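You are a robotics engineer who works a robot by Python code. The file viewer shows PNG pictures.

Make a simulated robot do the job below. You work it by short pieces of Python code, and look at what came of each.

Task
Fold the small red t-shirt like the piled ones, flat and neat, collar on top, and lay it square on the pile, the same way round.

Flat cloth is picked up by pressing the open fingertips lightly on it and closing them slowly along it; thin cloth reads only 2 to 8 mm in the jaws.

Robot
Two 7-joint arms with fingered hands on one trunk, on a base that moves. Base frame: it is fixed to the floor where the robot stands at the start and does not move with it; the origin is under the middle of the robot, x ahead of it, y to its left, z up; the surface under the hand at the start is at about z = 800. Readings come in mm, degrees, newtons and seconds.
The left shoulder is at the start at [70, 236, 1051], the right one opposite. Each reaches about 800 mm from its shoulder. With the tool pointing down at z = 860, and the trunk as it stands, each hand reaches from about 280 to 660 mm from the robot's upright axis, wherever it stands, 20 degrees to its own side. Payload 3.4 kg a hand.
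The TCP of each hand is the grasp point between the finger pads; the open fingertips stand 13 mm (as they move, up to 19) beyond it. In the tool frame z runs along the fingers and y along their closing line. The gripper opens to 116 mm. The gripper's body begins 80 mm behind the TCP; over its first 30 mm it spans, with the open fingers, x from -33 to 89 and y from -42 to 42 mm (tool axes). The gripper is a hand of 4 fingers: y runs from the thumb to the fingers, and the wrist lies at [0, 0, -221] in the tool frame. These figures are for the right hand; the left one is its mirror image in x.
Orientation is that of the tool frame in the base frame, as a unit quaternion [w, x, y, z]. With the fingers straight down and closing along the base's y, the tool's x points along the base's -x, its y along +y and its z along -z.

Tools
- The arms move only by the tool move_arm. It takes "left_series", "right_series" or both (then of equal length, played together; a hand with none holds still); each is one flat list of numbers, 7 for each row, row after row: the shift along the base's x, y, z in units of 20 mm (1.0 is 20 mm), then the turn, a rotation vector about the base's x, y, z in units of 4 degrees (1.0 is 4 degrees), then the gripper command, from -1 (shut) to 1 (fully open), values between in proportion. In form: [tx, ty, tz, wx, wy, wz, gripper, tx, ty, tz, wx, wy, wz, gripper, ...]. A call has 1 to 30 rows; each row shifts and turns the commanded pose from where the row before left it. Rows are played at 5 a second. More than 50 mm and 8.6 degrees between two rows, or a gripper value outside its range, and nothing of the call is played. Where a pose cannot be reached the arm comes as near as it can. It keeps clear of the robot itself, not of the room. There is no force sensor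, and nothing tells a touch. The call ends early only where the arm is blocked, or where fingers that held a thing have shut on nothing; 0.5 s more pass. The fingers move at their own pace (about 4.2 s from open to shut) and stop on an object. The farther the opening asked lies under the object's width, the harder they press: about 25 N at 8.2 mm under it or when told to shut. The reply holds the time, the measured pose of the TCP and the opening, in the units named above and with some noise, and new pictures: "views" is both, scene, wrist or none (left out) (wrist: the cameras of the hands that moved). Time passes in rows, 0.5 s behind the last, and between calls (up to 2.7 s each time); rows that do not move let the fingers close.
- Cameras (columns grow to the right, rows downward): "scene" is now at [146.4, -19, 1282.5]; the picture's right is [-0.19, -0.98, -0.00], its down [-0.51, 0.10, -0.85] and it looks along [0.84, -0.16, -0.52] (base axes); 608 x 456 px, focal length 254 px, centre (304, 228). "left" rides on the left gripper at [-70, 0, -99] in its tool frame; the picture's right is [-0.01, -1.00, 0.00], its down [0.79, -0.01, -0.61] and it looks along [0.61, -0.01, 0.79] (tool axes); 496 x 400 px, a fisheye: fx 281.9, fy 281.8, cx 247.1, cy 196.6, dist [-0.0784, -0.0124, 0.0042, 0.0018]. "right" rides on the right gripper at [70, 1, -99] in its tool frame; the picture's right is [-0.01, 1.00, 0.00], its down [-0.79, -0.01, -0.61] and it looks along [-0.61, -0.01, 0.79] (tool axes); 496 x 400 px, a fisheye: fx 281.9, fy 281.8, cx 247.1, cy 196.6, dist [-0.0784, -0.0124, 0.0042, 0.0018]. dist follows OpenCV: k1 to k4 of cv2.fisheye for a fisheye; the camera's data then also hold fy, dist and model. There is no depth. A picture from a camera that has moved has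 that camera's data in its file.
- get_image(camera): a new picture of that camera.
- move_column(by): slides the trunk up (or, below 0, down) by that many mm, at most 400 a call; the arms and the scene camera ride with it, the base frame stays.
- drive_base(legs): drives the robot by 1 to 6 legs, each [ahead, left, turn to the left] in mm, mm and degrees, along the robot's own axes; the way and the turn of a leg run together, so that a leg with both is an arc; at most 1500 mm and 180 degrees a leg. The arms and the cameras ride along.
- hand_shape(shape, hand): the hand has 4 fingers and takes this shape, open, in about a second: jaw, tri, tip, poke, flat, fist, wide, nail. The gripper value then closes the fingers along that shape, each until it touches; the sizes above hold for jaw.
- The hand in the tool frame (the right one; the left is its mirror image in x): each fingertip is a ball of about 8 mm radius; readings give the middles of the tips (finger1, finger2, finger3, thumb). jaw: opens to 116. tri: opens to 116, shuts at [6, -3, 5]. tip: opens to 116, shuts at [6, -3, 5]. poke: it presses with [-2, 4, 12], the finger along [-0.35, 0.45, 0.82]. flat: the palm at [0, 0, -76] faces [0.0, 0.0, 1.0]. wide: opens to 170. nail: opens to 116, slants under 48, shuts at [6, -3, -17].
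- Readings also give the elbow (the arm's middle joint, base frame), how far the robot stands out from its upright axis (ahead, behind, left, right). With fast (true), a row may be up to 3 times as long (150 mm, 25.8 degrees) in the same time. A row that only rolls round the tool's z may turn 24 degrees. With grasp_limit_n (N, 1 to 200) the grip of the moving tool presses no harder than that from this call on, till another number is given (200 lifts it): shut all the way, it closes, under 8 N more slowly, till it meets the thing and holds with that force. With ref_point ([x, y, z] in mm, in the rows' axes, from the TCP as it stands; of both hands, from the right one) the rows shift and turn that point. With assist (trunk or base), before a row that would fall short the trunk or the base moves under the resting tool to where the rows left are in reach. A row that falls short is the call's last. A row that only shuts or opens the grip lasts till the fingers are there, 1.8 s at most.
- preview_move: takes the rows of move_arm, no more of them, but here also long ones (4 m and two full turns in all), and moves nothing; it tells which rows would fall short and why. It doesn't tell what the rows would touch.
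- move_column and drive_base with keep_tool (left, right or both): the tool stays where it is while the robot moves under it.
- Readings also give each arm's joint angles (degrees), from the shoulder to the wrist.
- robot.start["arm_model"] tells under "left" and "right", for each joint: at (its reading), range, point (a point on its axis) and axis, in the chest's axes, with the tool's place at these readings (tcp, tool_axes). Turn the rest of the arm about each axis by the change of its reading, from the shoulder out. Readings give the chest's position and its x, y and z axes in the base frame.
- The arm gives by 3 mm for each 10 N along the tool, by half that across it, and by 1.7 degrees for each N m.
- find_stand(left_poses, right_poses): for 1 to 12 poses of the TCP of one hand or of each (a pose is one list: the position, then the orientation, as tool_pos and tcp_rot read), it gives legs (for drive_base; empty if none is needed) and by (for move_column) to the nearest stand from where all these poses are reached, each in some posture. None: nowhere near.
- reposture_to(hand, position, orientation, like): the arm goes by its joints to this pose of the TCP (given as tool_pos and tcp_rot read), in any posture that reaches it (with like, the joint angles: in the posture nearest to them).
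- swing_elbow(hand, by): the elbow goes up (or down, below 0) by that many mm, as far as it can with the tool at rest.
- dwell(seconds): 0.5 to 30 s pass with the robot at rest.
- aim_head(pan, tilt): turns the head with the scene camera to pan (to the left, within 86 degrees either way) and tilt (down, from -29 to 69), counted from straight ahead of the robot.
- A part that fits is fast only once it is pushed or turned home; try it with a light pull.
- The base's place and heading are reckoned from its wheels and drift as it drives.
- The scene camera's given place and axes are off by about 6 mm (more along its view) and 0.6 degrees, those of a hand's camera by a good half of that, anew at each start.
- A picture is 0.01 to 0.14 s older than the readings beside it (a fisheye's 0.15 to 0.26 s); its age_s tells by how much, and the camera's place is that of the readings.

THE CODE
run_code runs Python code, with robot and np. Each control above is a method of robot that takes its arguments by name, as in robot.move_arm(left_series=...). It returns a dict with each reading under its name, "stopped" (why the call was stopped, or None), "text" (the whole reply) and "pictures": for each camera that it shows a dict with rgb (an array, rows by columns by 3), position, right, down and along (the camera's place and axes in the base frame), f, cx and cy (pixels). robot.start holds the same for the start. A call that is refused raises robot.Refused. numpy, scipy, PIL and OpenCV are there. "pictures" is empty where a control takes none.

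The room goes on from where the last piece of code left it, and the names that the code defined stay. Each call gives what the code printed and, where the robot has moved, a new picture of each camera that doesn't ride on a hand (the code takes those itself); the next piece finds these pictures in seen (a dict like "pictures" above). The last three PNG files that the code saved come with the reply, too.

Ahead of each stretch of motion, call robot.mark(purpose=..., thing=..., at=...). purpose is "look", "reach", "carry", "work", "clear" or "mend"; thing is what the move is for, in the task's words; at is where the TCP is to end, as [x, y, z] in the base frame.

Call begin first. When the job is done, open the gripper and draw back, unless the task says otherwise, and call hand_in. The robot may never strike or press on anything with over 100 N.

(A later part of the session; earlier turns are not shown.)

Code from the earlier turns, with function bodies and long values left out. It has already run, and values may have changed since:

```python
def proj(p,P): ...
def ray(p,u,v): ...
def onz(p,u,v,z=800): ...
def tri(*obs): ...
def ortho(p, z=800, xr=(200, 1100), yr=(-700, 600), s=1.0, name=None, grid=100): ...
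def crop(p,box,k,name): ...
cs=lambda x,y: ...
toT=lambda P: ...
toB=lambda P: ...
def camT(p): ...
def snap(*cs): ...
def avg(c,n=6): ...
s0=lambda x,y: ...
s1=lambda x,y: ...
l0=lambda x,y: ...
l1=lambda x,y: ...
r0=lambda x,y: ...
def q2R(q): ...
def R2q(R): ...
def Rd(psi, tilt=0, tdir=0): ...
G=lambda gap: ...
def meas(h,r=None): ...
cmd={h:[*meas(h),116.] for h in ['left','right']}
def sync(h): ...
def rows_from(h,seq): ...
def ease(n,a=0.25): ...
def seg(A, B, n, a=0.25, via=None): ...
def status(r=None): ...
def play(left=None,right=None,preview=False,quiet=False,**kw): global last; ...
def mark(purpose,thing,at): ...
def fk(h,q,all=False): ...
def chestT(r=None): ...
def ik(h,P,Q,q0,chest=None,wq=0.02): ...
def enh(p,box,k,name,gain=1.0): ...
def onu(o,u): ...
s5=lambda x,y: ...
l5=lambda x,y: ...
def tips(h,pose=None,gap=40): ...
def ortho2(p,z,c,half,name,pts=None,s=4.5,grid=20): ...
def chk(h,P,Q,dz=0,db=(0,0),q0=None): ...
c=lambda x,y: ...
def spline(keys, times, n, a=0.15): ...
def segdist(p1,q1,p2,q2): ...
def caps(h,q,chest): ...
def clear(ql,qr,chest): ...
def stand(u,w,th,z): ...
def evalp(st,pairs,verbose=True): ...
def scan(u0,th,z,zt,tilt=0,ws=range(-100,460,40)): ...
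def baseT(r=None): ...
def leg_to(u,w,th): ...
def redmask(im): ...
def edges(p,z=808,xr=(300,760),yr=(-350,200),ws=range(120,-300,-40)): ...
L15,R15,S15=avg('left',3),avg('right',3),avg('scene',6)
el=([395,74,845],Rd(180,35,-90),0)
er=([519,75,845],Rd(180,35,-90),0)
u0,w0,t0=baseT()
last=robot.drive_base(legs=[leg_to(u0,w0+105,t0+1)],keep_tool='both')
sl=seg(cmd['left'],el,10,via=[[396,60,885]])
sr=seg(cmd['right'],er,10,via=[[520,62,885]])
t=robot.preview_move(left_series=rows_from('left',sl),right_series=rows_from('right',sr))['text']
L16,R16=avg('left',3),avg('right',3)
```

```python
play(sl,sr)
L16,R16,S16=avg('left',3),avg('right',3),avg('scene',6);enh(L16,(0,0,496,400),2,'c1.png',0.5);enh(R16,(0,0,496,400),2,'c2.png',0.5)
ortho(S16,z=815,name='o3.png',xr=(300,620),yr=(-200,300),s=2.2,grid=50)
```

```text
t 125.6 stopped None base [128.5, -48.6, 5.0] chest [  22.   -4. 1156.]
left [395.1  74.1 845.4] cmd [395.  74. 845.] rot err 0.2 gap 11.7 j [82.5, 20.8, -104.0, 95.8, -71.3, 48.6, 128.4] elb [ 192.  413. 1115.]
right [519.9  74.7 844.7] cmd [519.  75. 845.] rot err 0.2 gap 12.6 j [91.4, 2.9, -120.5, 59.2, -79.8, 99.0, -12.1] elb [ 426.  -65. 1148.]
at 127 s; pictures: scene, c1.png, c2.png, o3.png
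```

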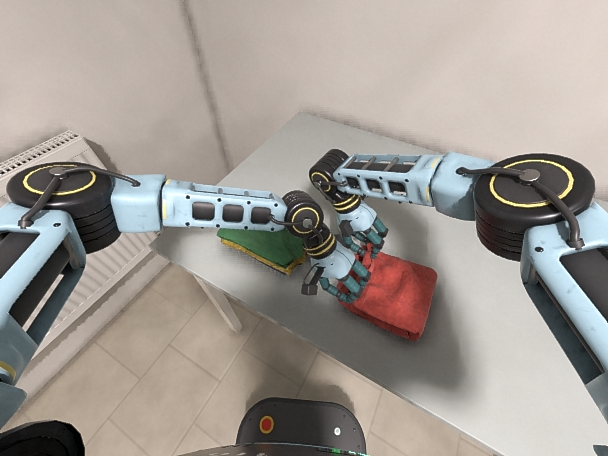

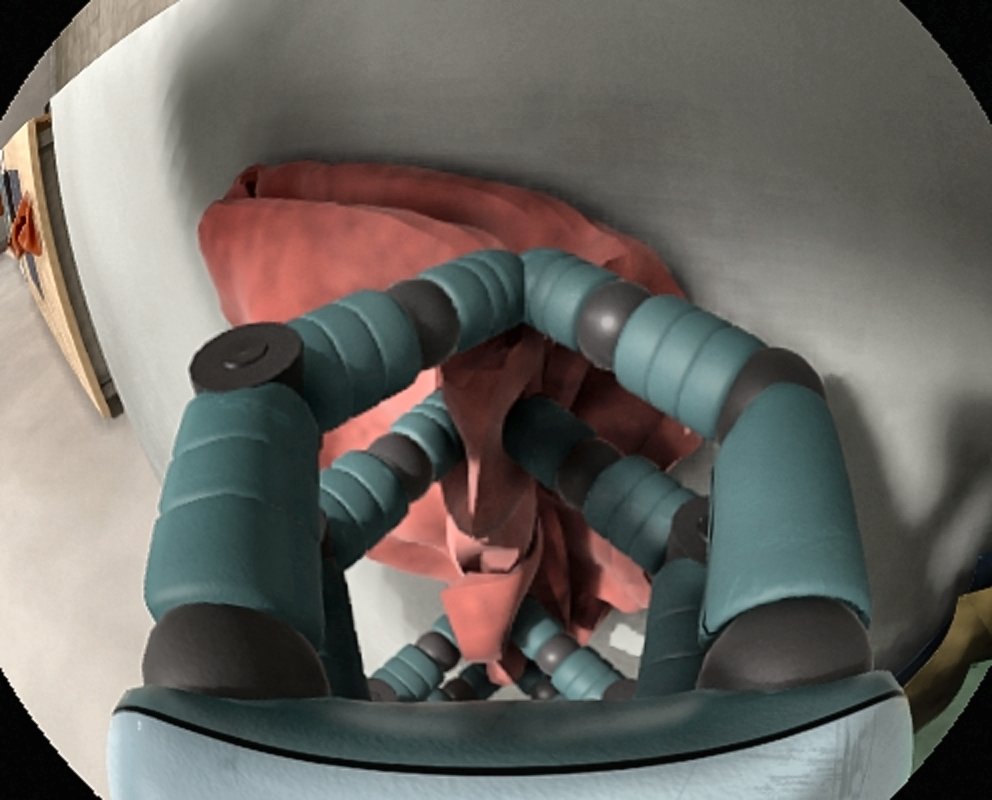

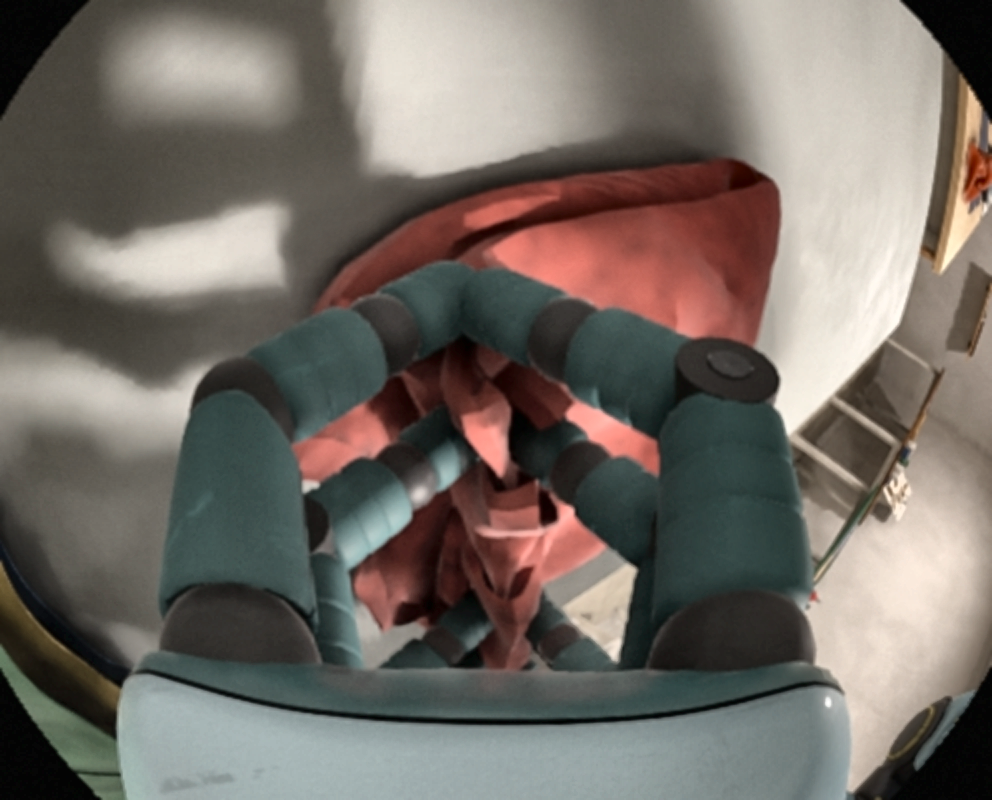

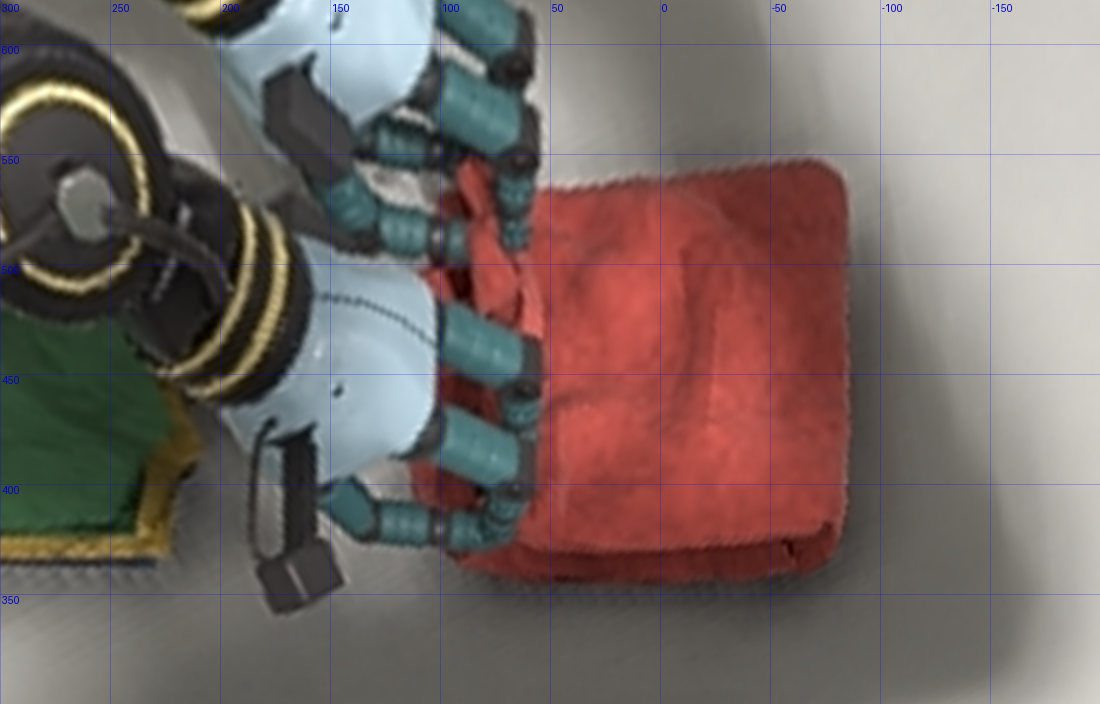

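```python
mark('reach','folded red t-shirt, collar end',[457,104,818])
def both(fl):
    return fl(395.),fl(519.)
def f(u):
    s=[(np.array([u,74+d,845+z]),Rd(180,35,-90),g) for g,d,z in [(12,0,0),(20,2,0),(28,5,1),(36,9,3),(44,14,6),(52,20,10)]]
    s+=seg(s[-1],([u,108,880],Rd(180,8,-90),52),7,via=[[u,112,862]])
    return s
sl,sr=both(f)
play(sl,sr)
L17,R17,S17=avg('left',4),avg('right',4),avg('scene',6)
ortho(L17,z=815,name='o1.png',xr=(330,600),yr=(-110,200),s=3.2,grid=20)
ortho(R17,z=815,name='o2.png',xr=(330,600),yr=(-110,200),s=3.2,grid=20)
enh(L17,(0,0,496,400),2,'c1.png',0.5)
```

```text
t 130.4 stopped None base [128.5, -48.6, 5.0] chest [  23.   -4. 1156.]
left [395.2 107.3 880.1] cmd [395. 108. 880.] rot err 0.4 gap 51.7 j [99.7, 10.3, -109.2, 97.7, -78.5, 64.6, 148.3] elb [ 221.  373. 1193.]
right [519.6 107.2 880.5] cmd [519. 108. 880.] rot err 0.2 gap 51.7 j [98.4, 21.5, -111.4, 82.6, -80.6, 81.2, -7.1] elb [ 452. -149. 1185.]
at 130 s; pictures: scene, o1.png, o2.png, c1.png
```

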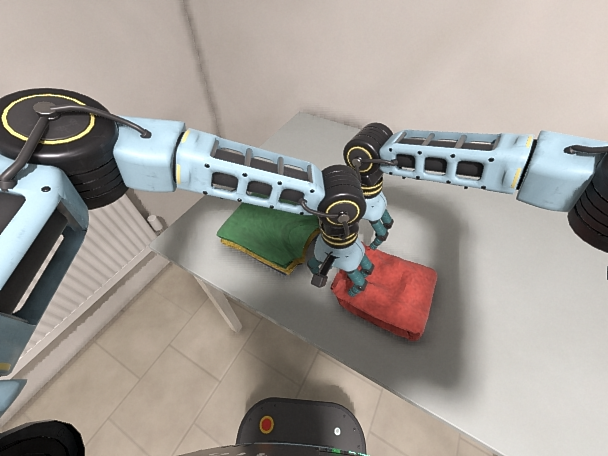

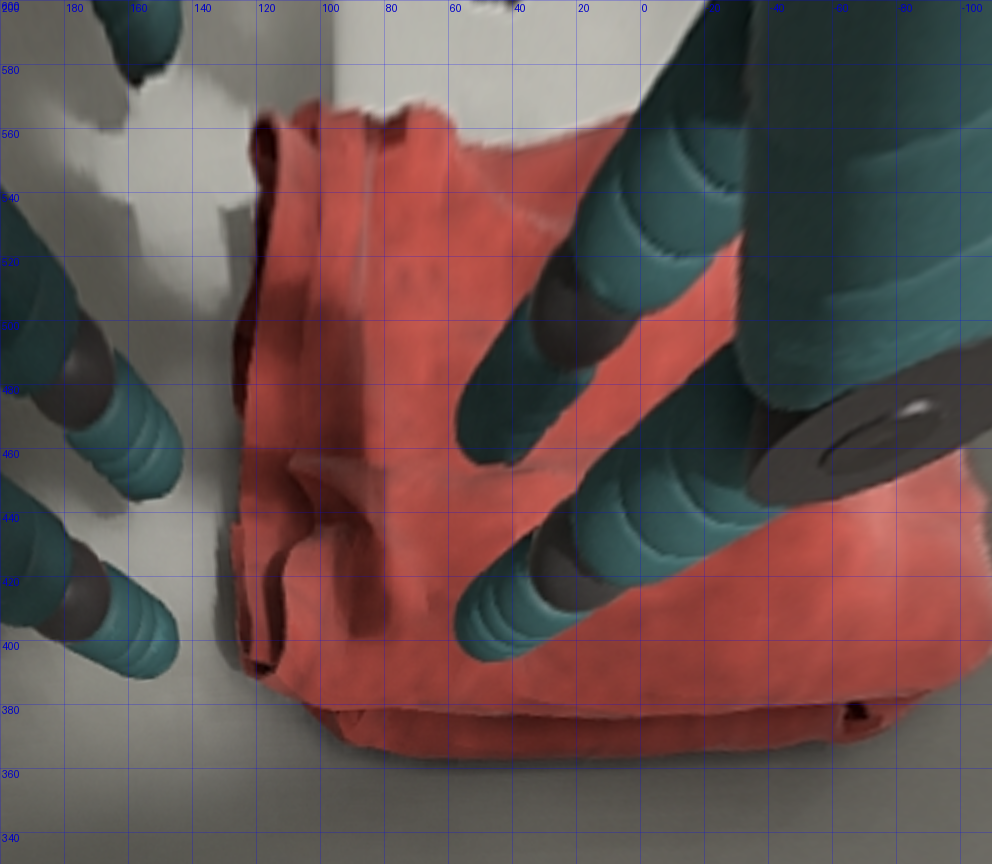

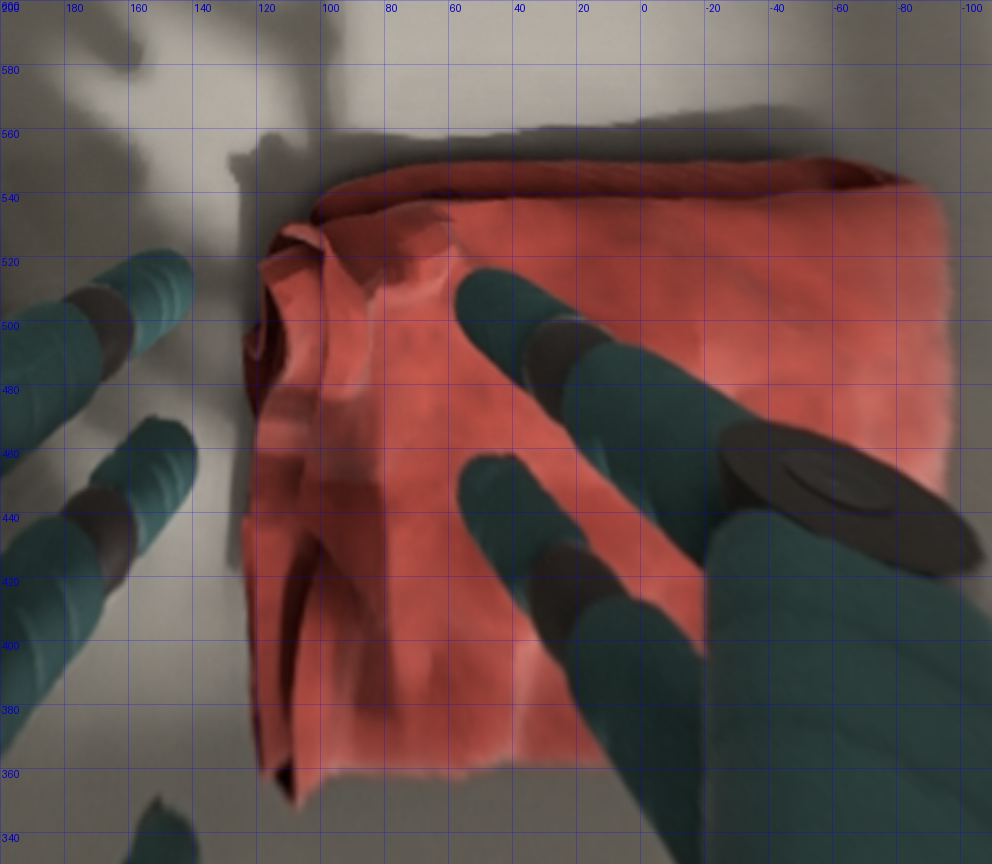

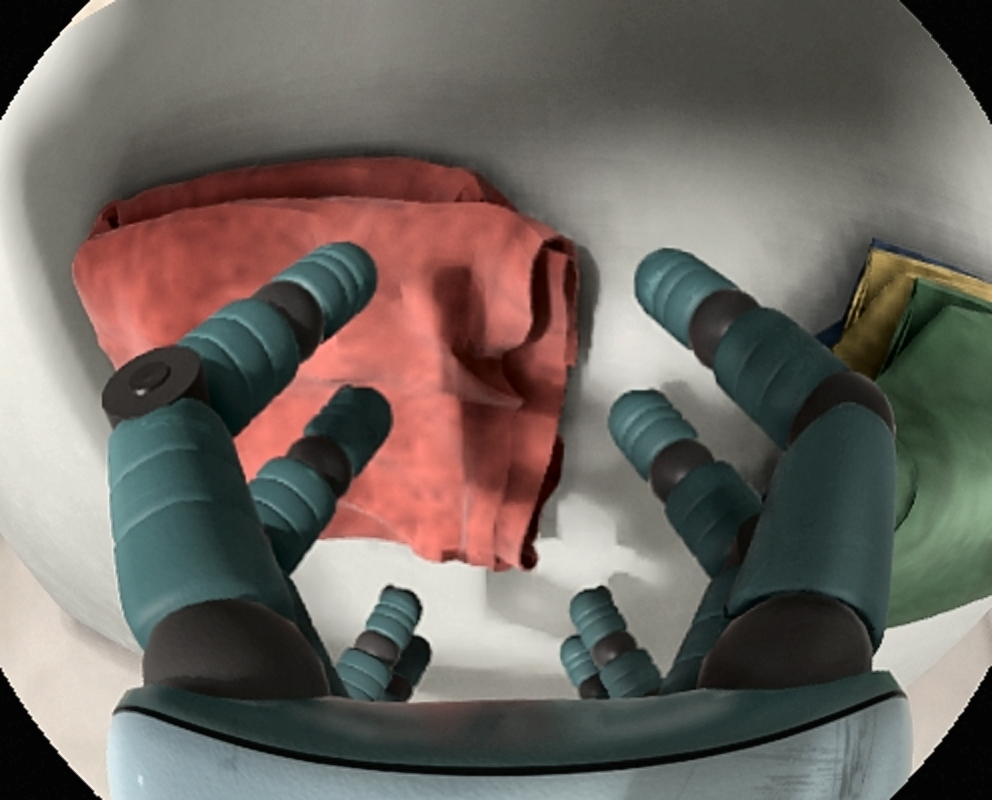

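```python
enh(L17,(170,70,310,300),5,'c1.png',0.6); enh(R17,(180,70,320,300),5,'c2.png',0.6); enh(S17,(315,235,450,350),8,'c3.png',0.6)
def ipt(p,u,w,z=815): return (p,*proj(p,[u,w,z]))
print('near hem corner',tri(ipt(L17,390,118),ipt(R17,352,111)))
print('far hem corner',tri(ipt(L17,564,116),ipt(R17,527,110)))
print('far curl',tri(ipt(L17,567,65),ipt(R17,524,58)))
print('mid',tri(ipt(L17,437,128),ipt(R17,438,124)))
print(onz(L17,38,128,825),onz(L17,40,125,830))
```

```text
near hem corner (array([381.9, 115.3, 835.5]), array([3.1, 3.1]))
far hem corner (array([534.8, 114. , 835.2]), array([2.6, 2.6]))
far curl (array([533.8,  70. , 838.5]), array([2.8, 2.8]))
mid (array([437.4, 126. , 814.5]), array([2., 2.]))
[388.27777969 -90.66126523 825.        ] [383.56653655 -79.24800094 830.        ]
at 130 s; pictures: c1.png, c2.png, c3.png
```

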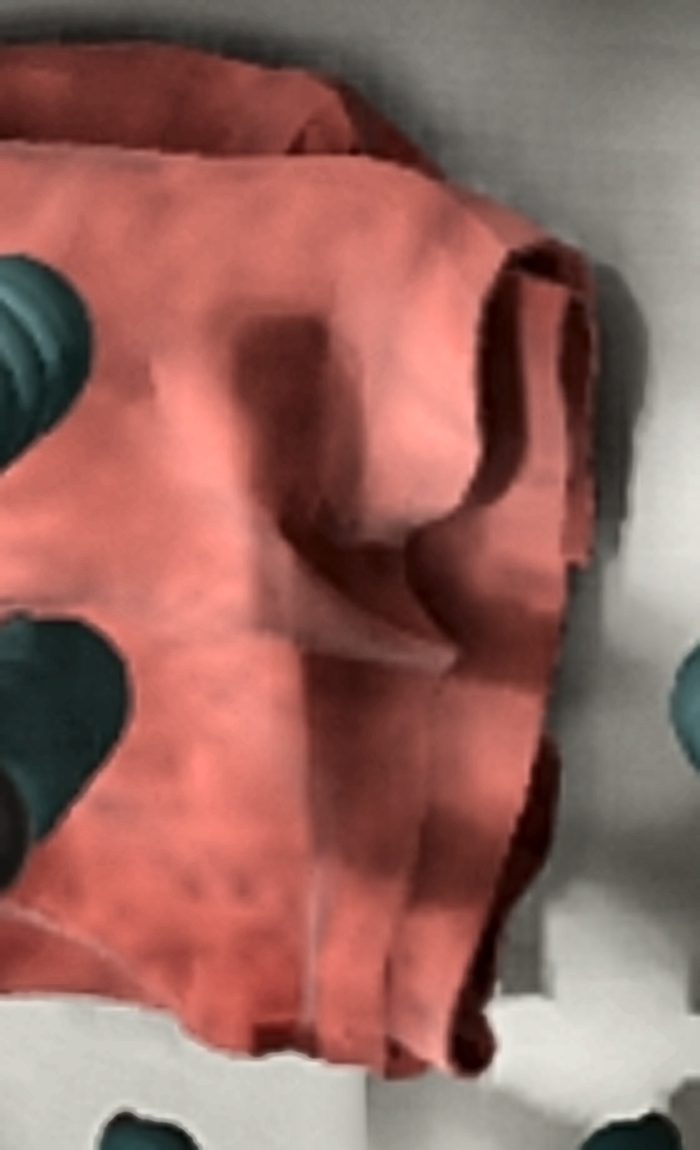

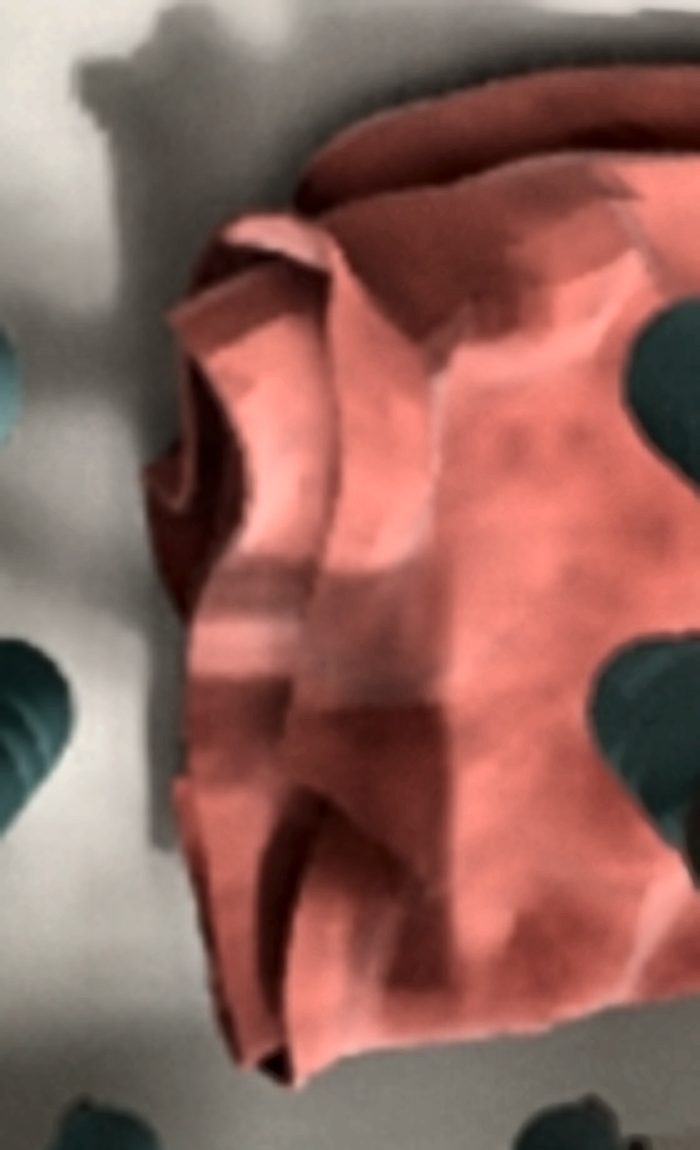

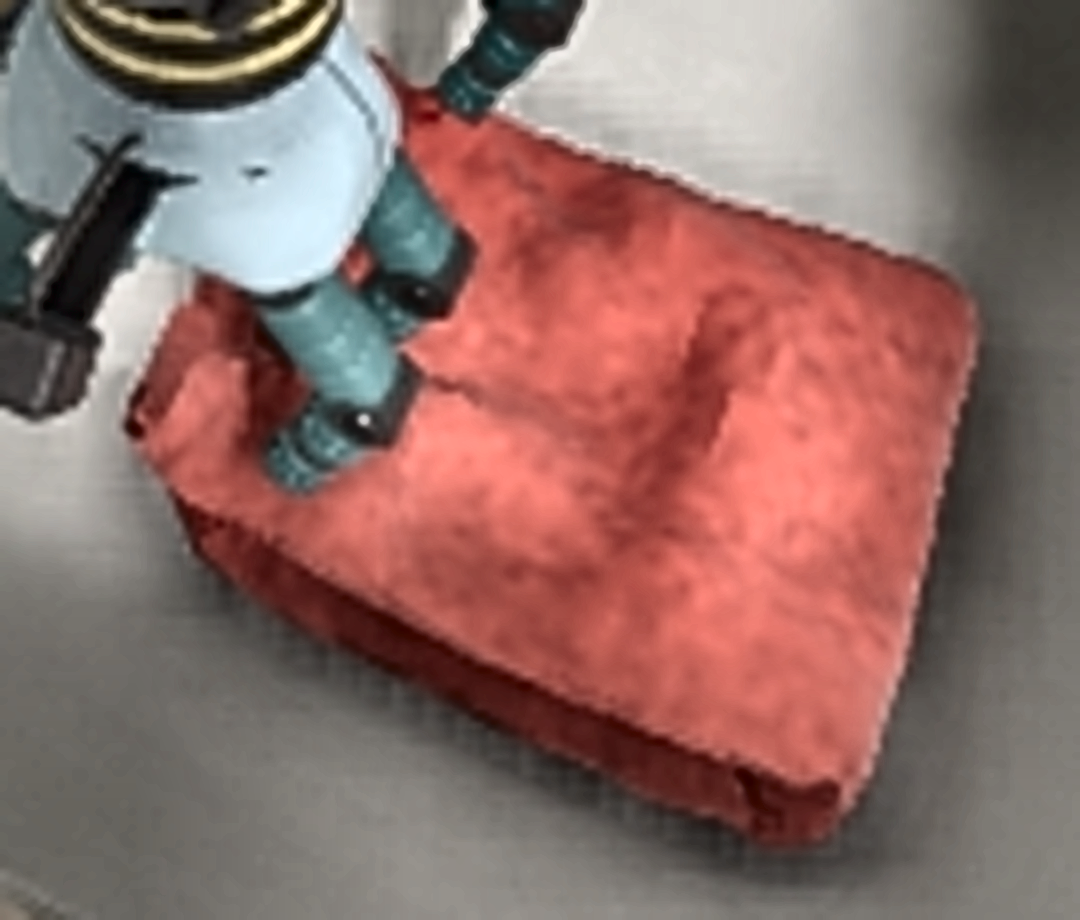

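```python
def f(h,u,w):
    g0=([u,w,818],Rd(180,8,-90),48)
    s=seg(cmd[h],g0,8,a=0.3,via=[[u,w+2,862]])
    s+=[g0]
    for i,g in enumerate([43,38,33,28,23,18,13,8,3,0,0,0,0]):
        k=min((48-g)/40,1)
        s.append((np.array([u,w-20*k,818-1.5*k]),Rd(180,8+7*k,-90),g))
    return s
sl=f('left',380,102); sr=f('right',531,99)
t=robot.preview_move(left_series=rows_from('left',sl),right_series=rows_from('right',sr))['text'];print(t[:300])
if 'every row' in t:
    play(sl,sr)
    print(last['left_fingertips'],last['right_fingertips'])
    L18,R18,S18=avg('left',3),avg('right',3),avg('scene',6);enh(L18,(0,0,496,400),2,'c1.png',0.5);enh(R18,(0,0,496,400),2,'c2.png',0.5);enh(S18,(300,225,450,350),7,'c3.png',0.6)
```

```text
every row is in reach
left fingertips at the last pose, as now bent (base frame): [[470.0, -116.0, 820.0], [506.0, -129.0, 820.0], [528.0, -67.0, 803.0], [493.0, -54.0, 804.0]]
right fingertips at the last pose, as now bent (base frame): [[647.0, -183.0, 821.0], [611.0, -170.0, 821.0], [633.0, -108.
t 136.8 stopped None base [128.5, -48.6, 5.0] chest [  22.   -5. 1157.]
left [380.5  80.5 817.4] cmd [380.   82.  816.5] rot err 0.2 gap 0.0 j [90.8, 10.1, -112.7, 97.1, -83.8, 54.2, 148.4] elb [ 223.  373. 1149.]
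right [531.7  77.6 818.2] cmd [531.   79.  816.5] rot err 0.2 gap 5.1 j [92.8, 18.1, -117.4, 75.5, -82.9, 80.0, -9.9] elb [ 451. -132. 1156.]
[[-18.6, 5.0, 7.0], [20.4, 9.8, 2.9], [19.8, -8.1, 3.3], [-18.0, -4.0, 4.4]] [[19.9, 2.7, 2.1], [-19.2, 11.5, 4.0], [-19.5, -6.8, 3.3], [18.8, -6.0, 3.3]]
at 138 s; pictures: scene, c1.png, c2.png, c3.png
```

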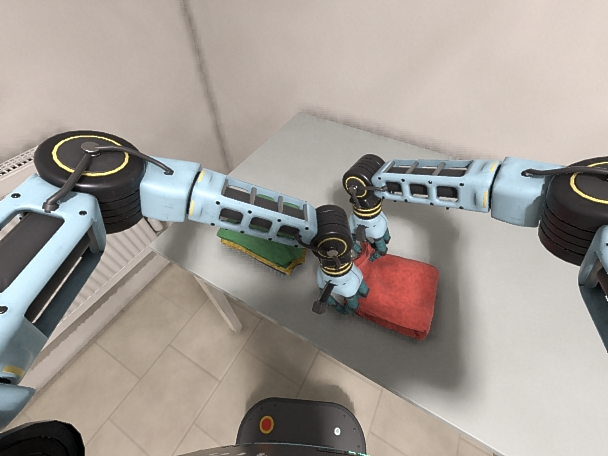

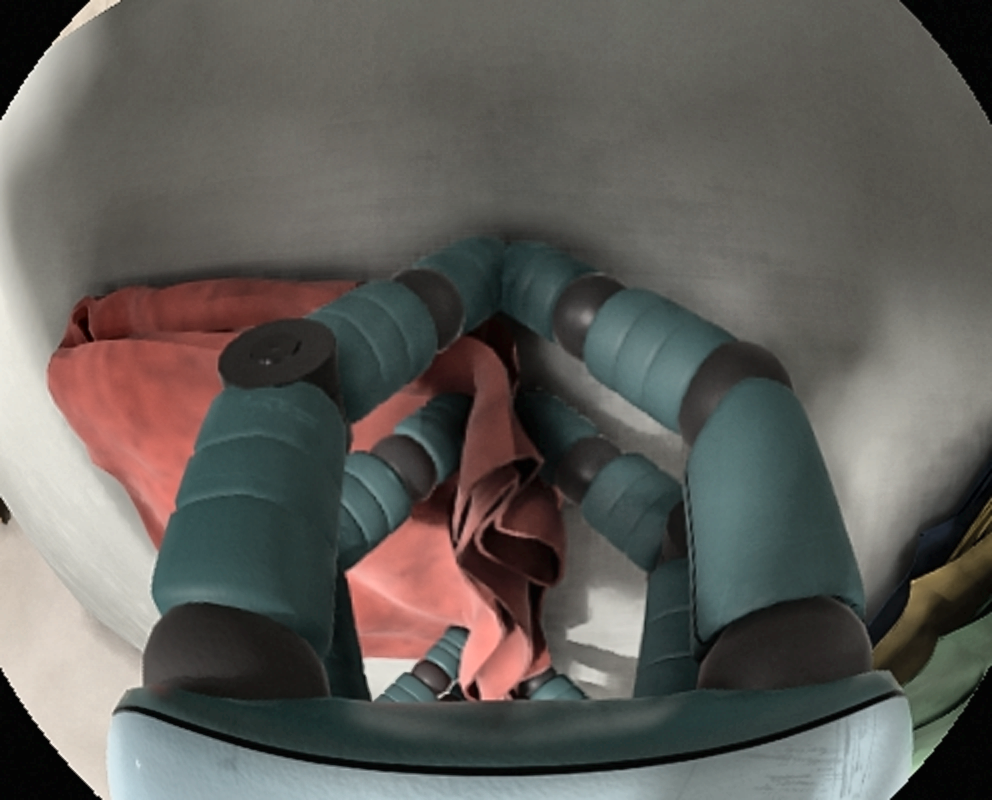

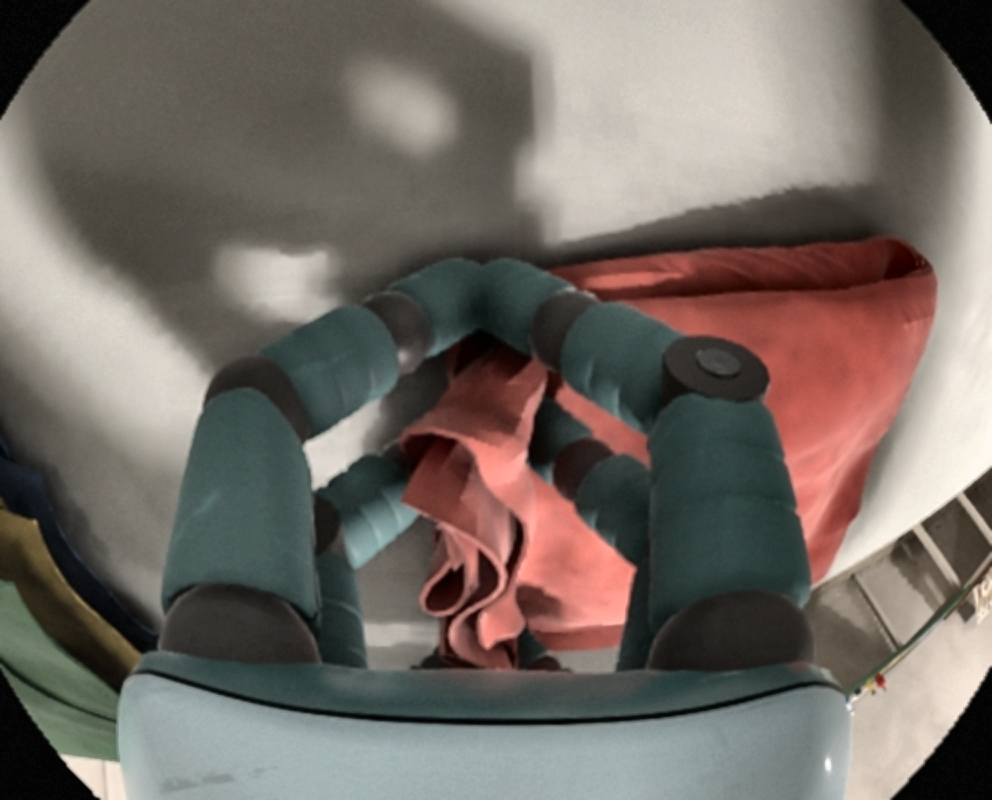

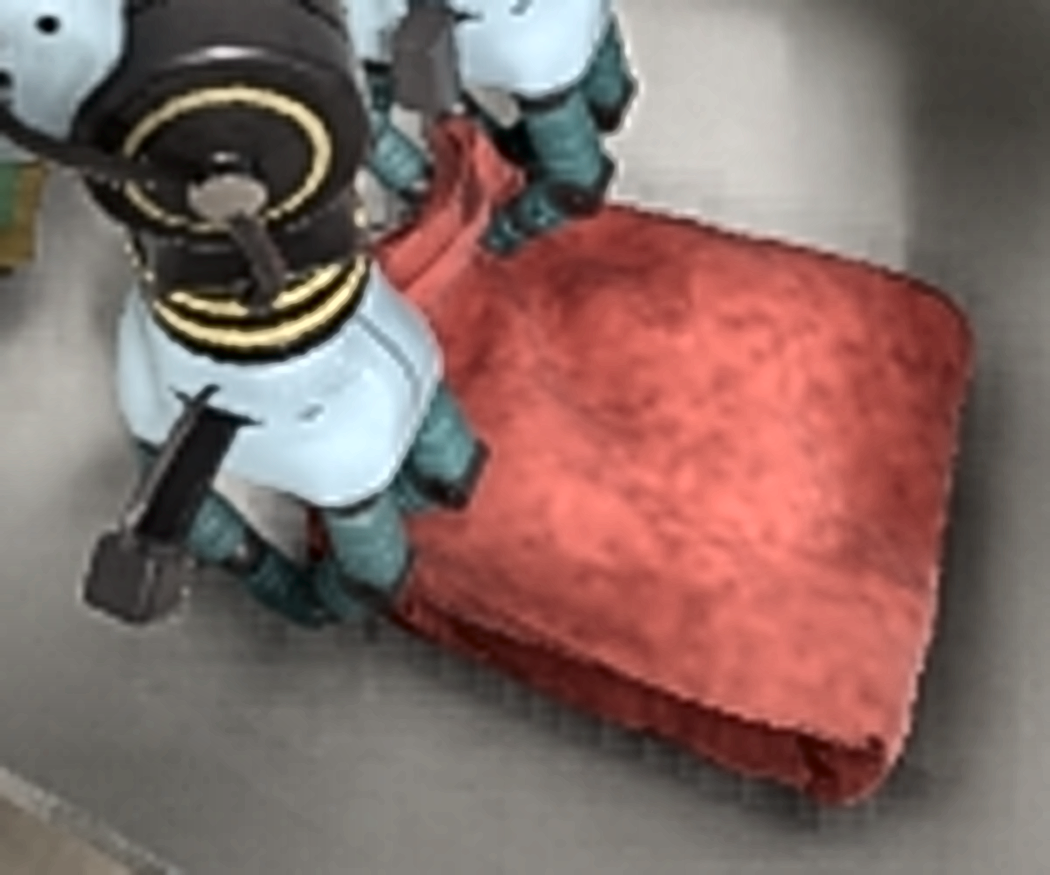

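```python
mark('carry','folded red t-shirt, onto the pile',[457,240,885])
el=([380,58,880],Rd(180,10,-90),0); er=([531,55,880],Rd(180,10,-90),0)
sl=seg(cmd['left'],el,8,via=[[380,80,850]]); sr=seg(cmd['right'],er,8,via=[[531,77,850]])
play(sl,sr)
print(last['left_fingertips'],last['right_fingertips'])
L18,R18,S18=avg('left',3),avg('right',3),avg('scene',6);enh(L18,(0,0,496,400),2,'c1.png',0.5);enh(R18,(0,0,496,400),2,'c2.png',0.5);enh(S18,(300,225,450,350),7,'c3.png',0.6)
```

```text
t 139.7 stopped stopped in row 7 (right hand): the held thing left the tool; the commanded pose is now the measured one base [128.5, -48.6, 5.0] chest [  23.   -5. 1156.]
left [380.5  61.3 873.3] cmd [380.  58. 880.] rot err 0.5 gap 0.0 j [97.6, 5.7, -108.1, 98.2, -79.9, 62.2, 153.8] elb [ 231.  353. 1184.]
right [531.8  58.  873.1] cmd [531.  55. 880.] rot err 0.6 gap 0.0 j [99.9, 28.3, -114.6, 87.9, -81.8, 81.0, -8.9] elb [ 455. -182. 1188.]
[[-18.6, 5.0, 7.0], [20.4, 9.8, 2.9], [19.8, -8.1, 3.3], [-18.0, -4.0, 4.4]] [[19.4, 4.9, 6.0], [-19.2, 9.6, 3.8], [-19.5, -6.8, 3.3], [18.8, -5.3, 4.8]]
at 141 s; pictures: scene, c1.png, c2.png, c3.png
```

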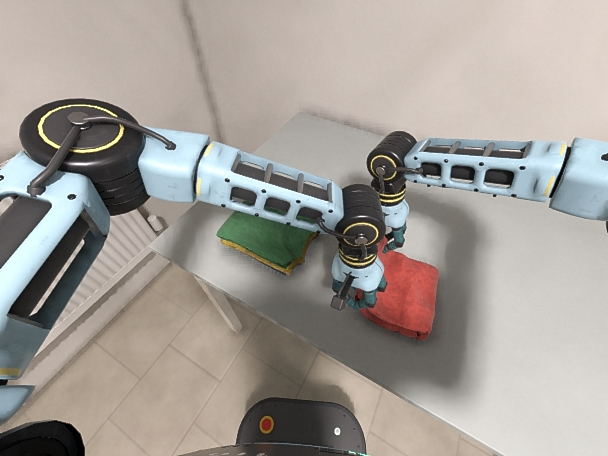

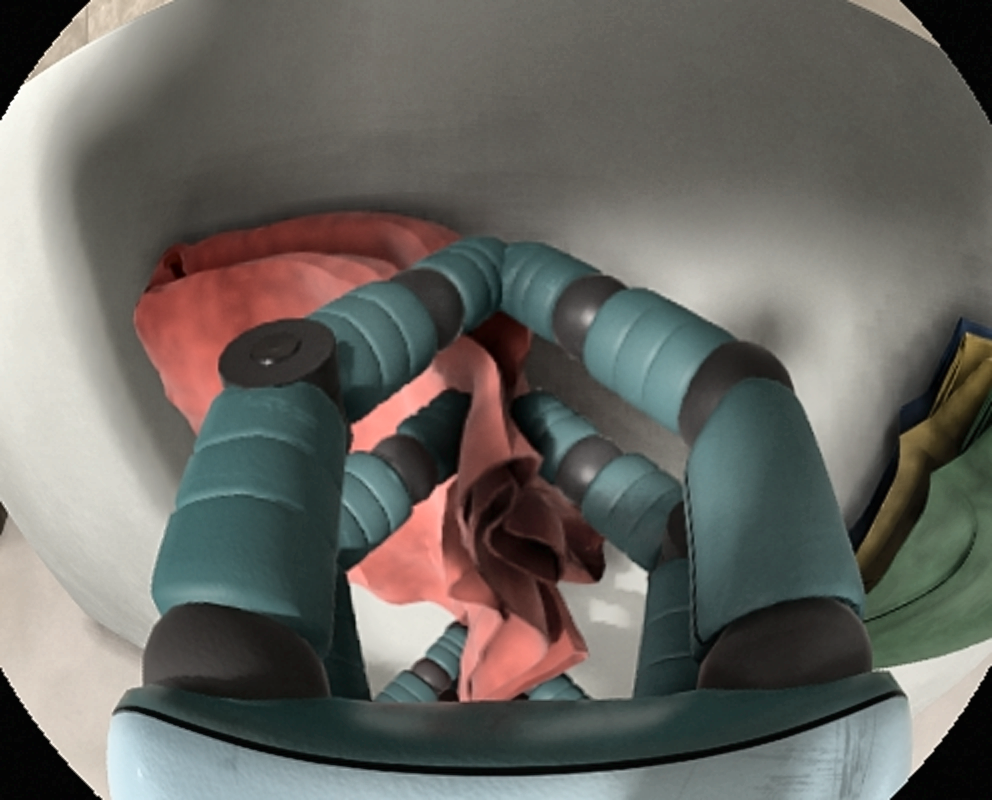

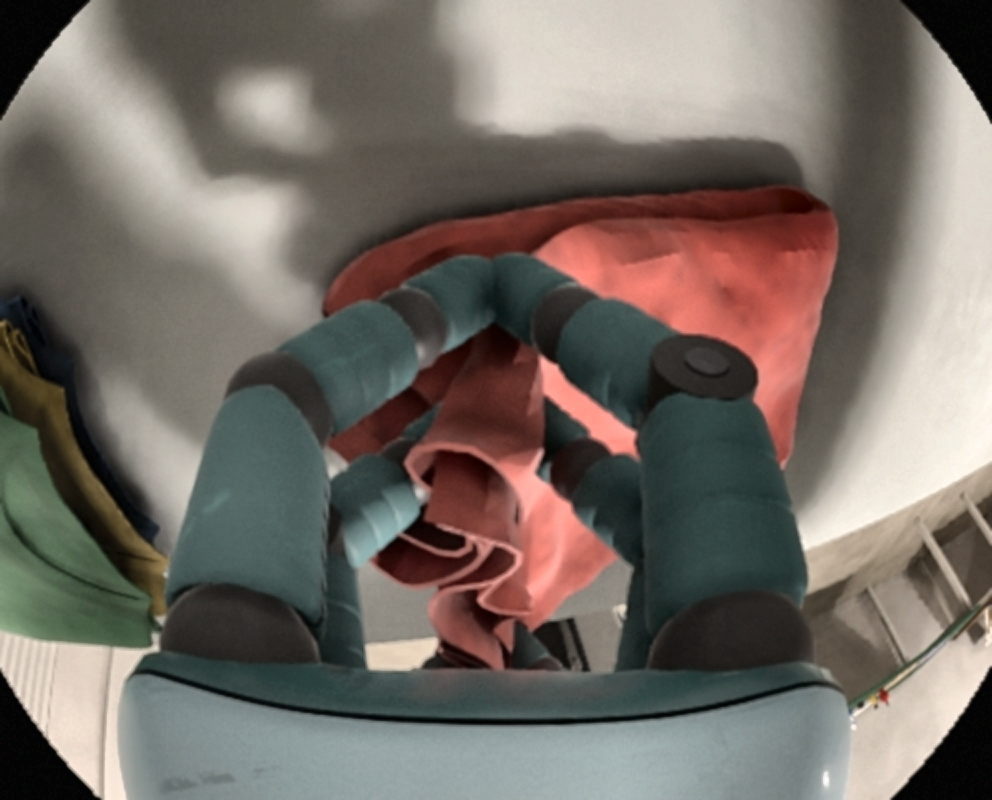

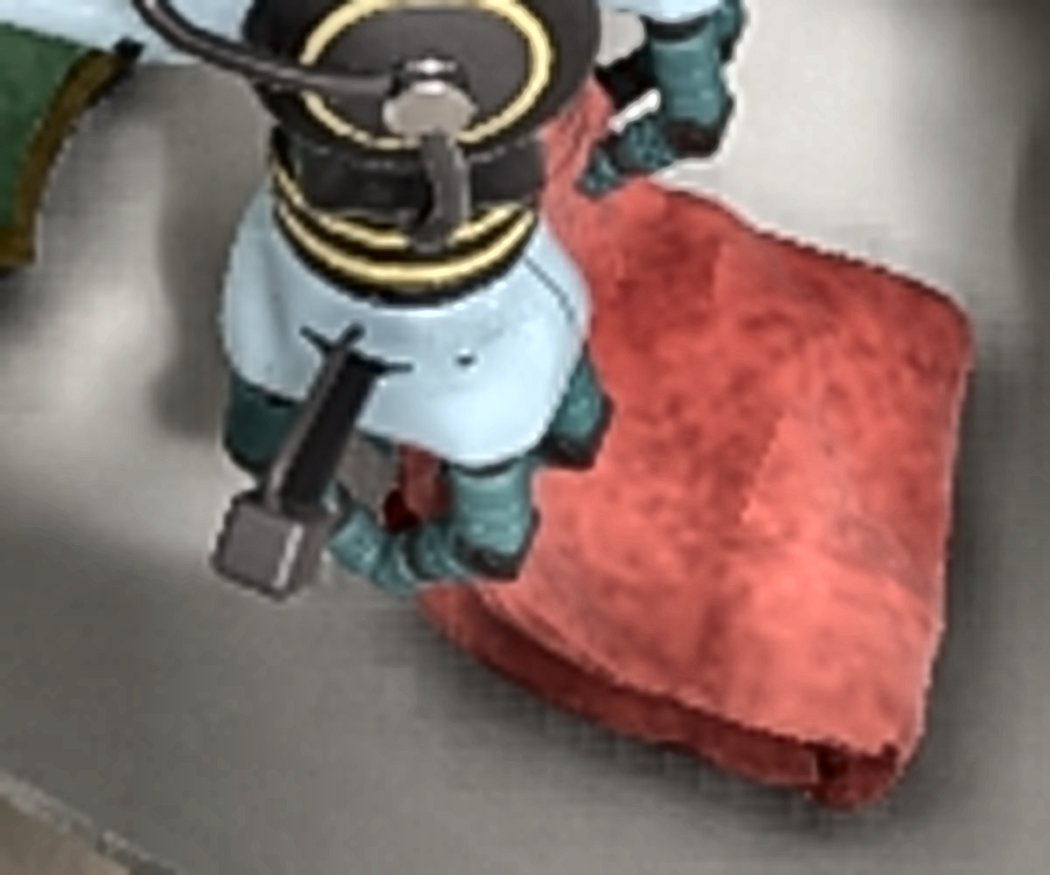

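```python
sync('left');sync('right')
R18=avg('right',6);L18=avg('left',6)
ortho(R18,z=808,name='o2.png',xr=(400,600),yr=(-20,180),s=4.5,grid=20)
ortho(L18,z=808,name='o1.png',xr=(330,600),yr=(-40,180),s=3.6,grid=20)
enh(L18,(190,140,330,350),5,'c1.png',1.0)
```

```text
at 145 s; pictures: o2.png, o1.png, c1.png
```

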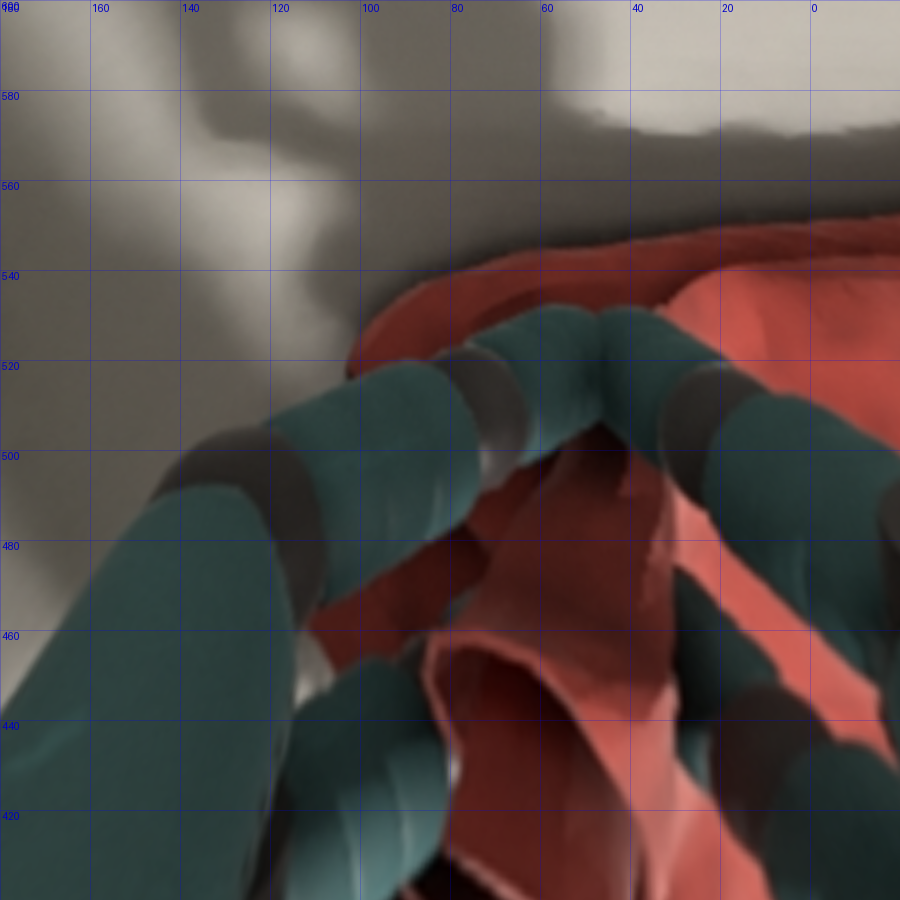

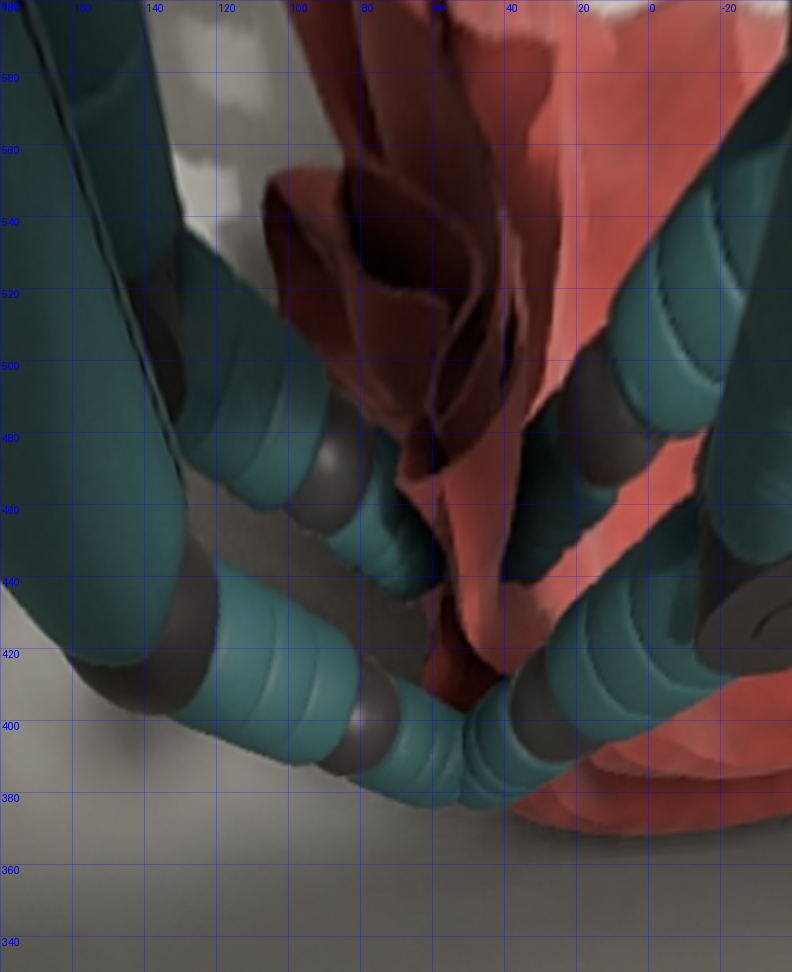

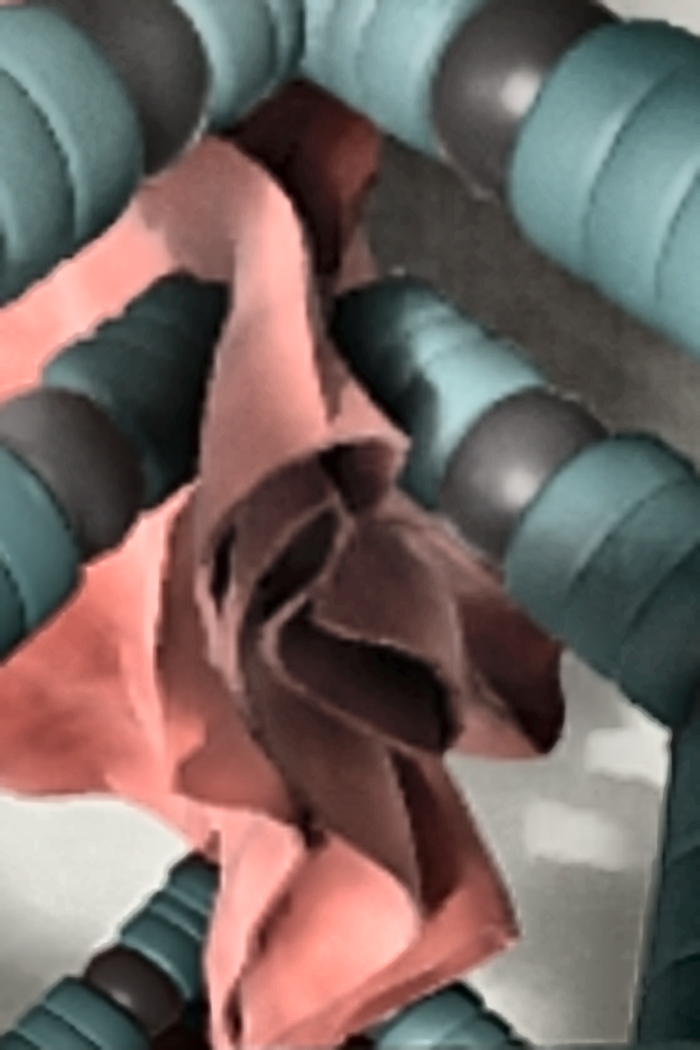

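```python
mark('mend','folded red t-shirt, far shoulder',[520,95,816])
el=([380,82,828],Rd(180,15,-90),0)
sl=seg(cmd['left'],el,7,via=[[380,78,855]])
sr=seg(cmd['right'],([528,79,838],Rd(180,15,-90),0),7,via=[[530,76,858]])
for g,d,z in [(10,1,0),(18,3,1),(26,6,3),(34,9,6),(42,12,10),(50,15,14),(58,18,17),(58,20,18),(58,20,18)]:
    sr.append((np.array([528-d*0.4,79+d,838+z]),Rd(180,15-d*0.5,-90),g)); sl.append(el)
play(sl,sr)
L19,R19=avg('left',4),avg('right',5)
ortho(R19,z=808,name='o2.png',xr=(400,600),yr=(-20,180),s=4.5,grid=20)
enh(R19,(0,0,496,400),2,'c2.png',0.7);enh(L19,(0,0,496,400),2,'c1.png',0.7)
```

```text
t 149.2 stopped None base [128.5, -48.6, 5.0] chest [  22.   -5. 1156.]
left [379.9  82.5 828.3] cmd [380.  82. 828.] rot err 0.1 gap 0.0 j [91.7, 10.9, -111.6, 98.3, -83.2, 55.6, 148.7] elb [ 221.  376. 1154.]
right [519.3  99.5 856.2] cmd [520.  99. 856.] rot err 0.2 gap 57.1 j [96.4, 25.0, -112.5, 86.0, -83.0, 75.6, -6.4] elb [ 455. -165. 1175.]
at 149 s; pictures: scene, o2.png, c2.png, c1.png
```

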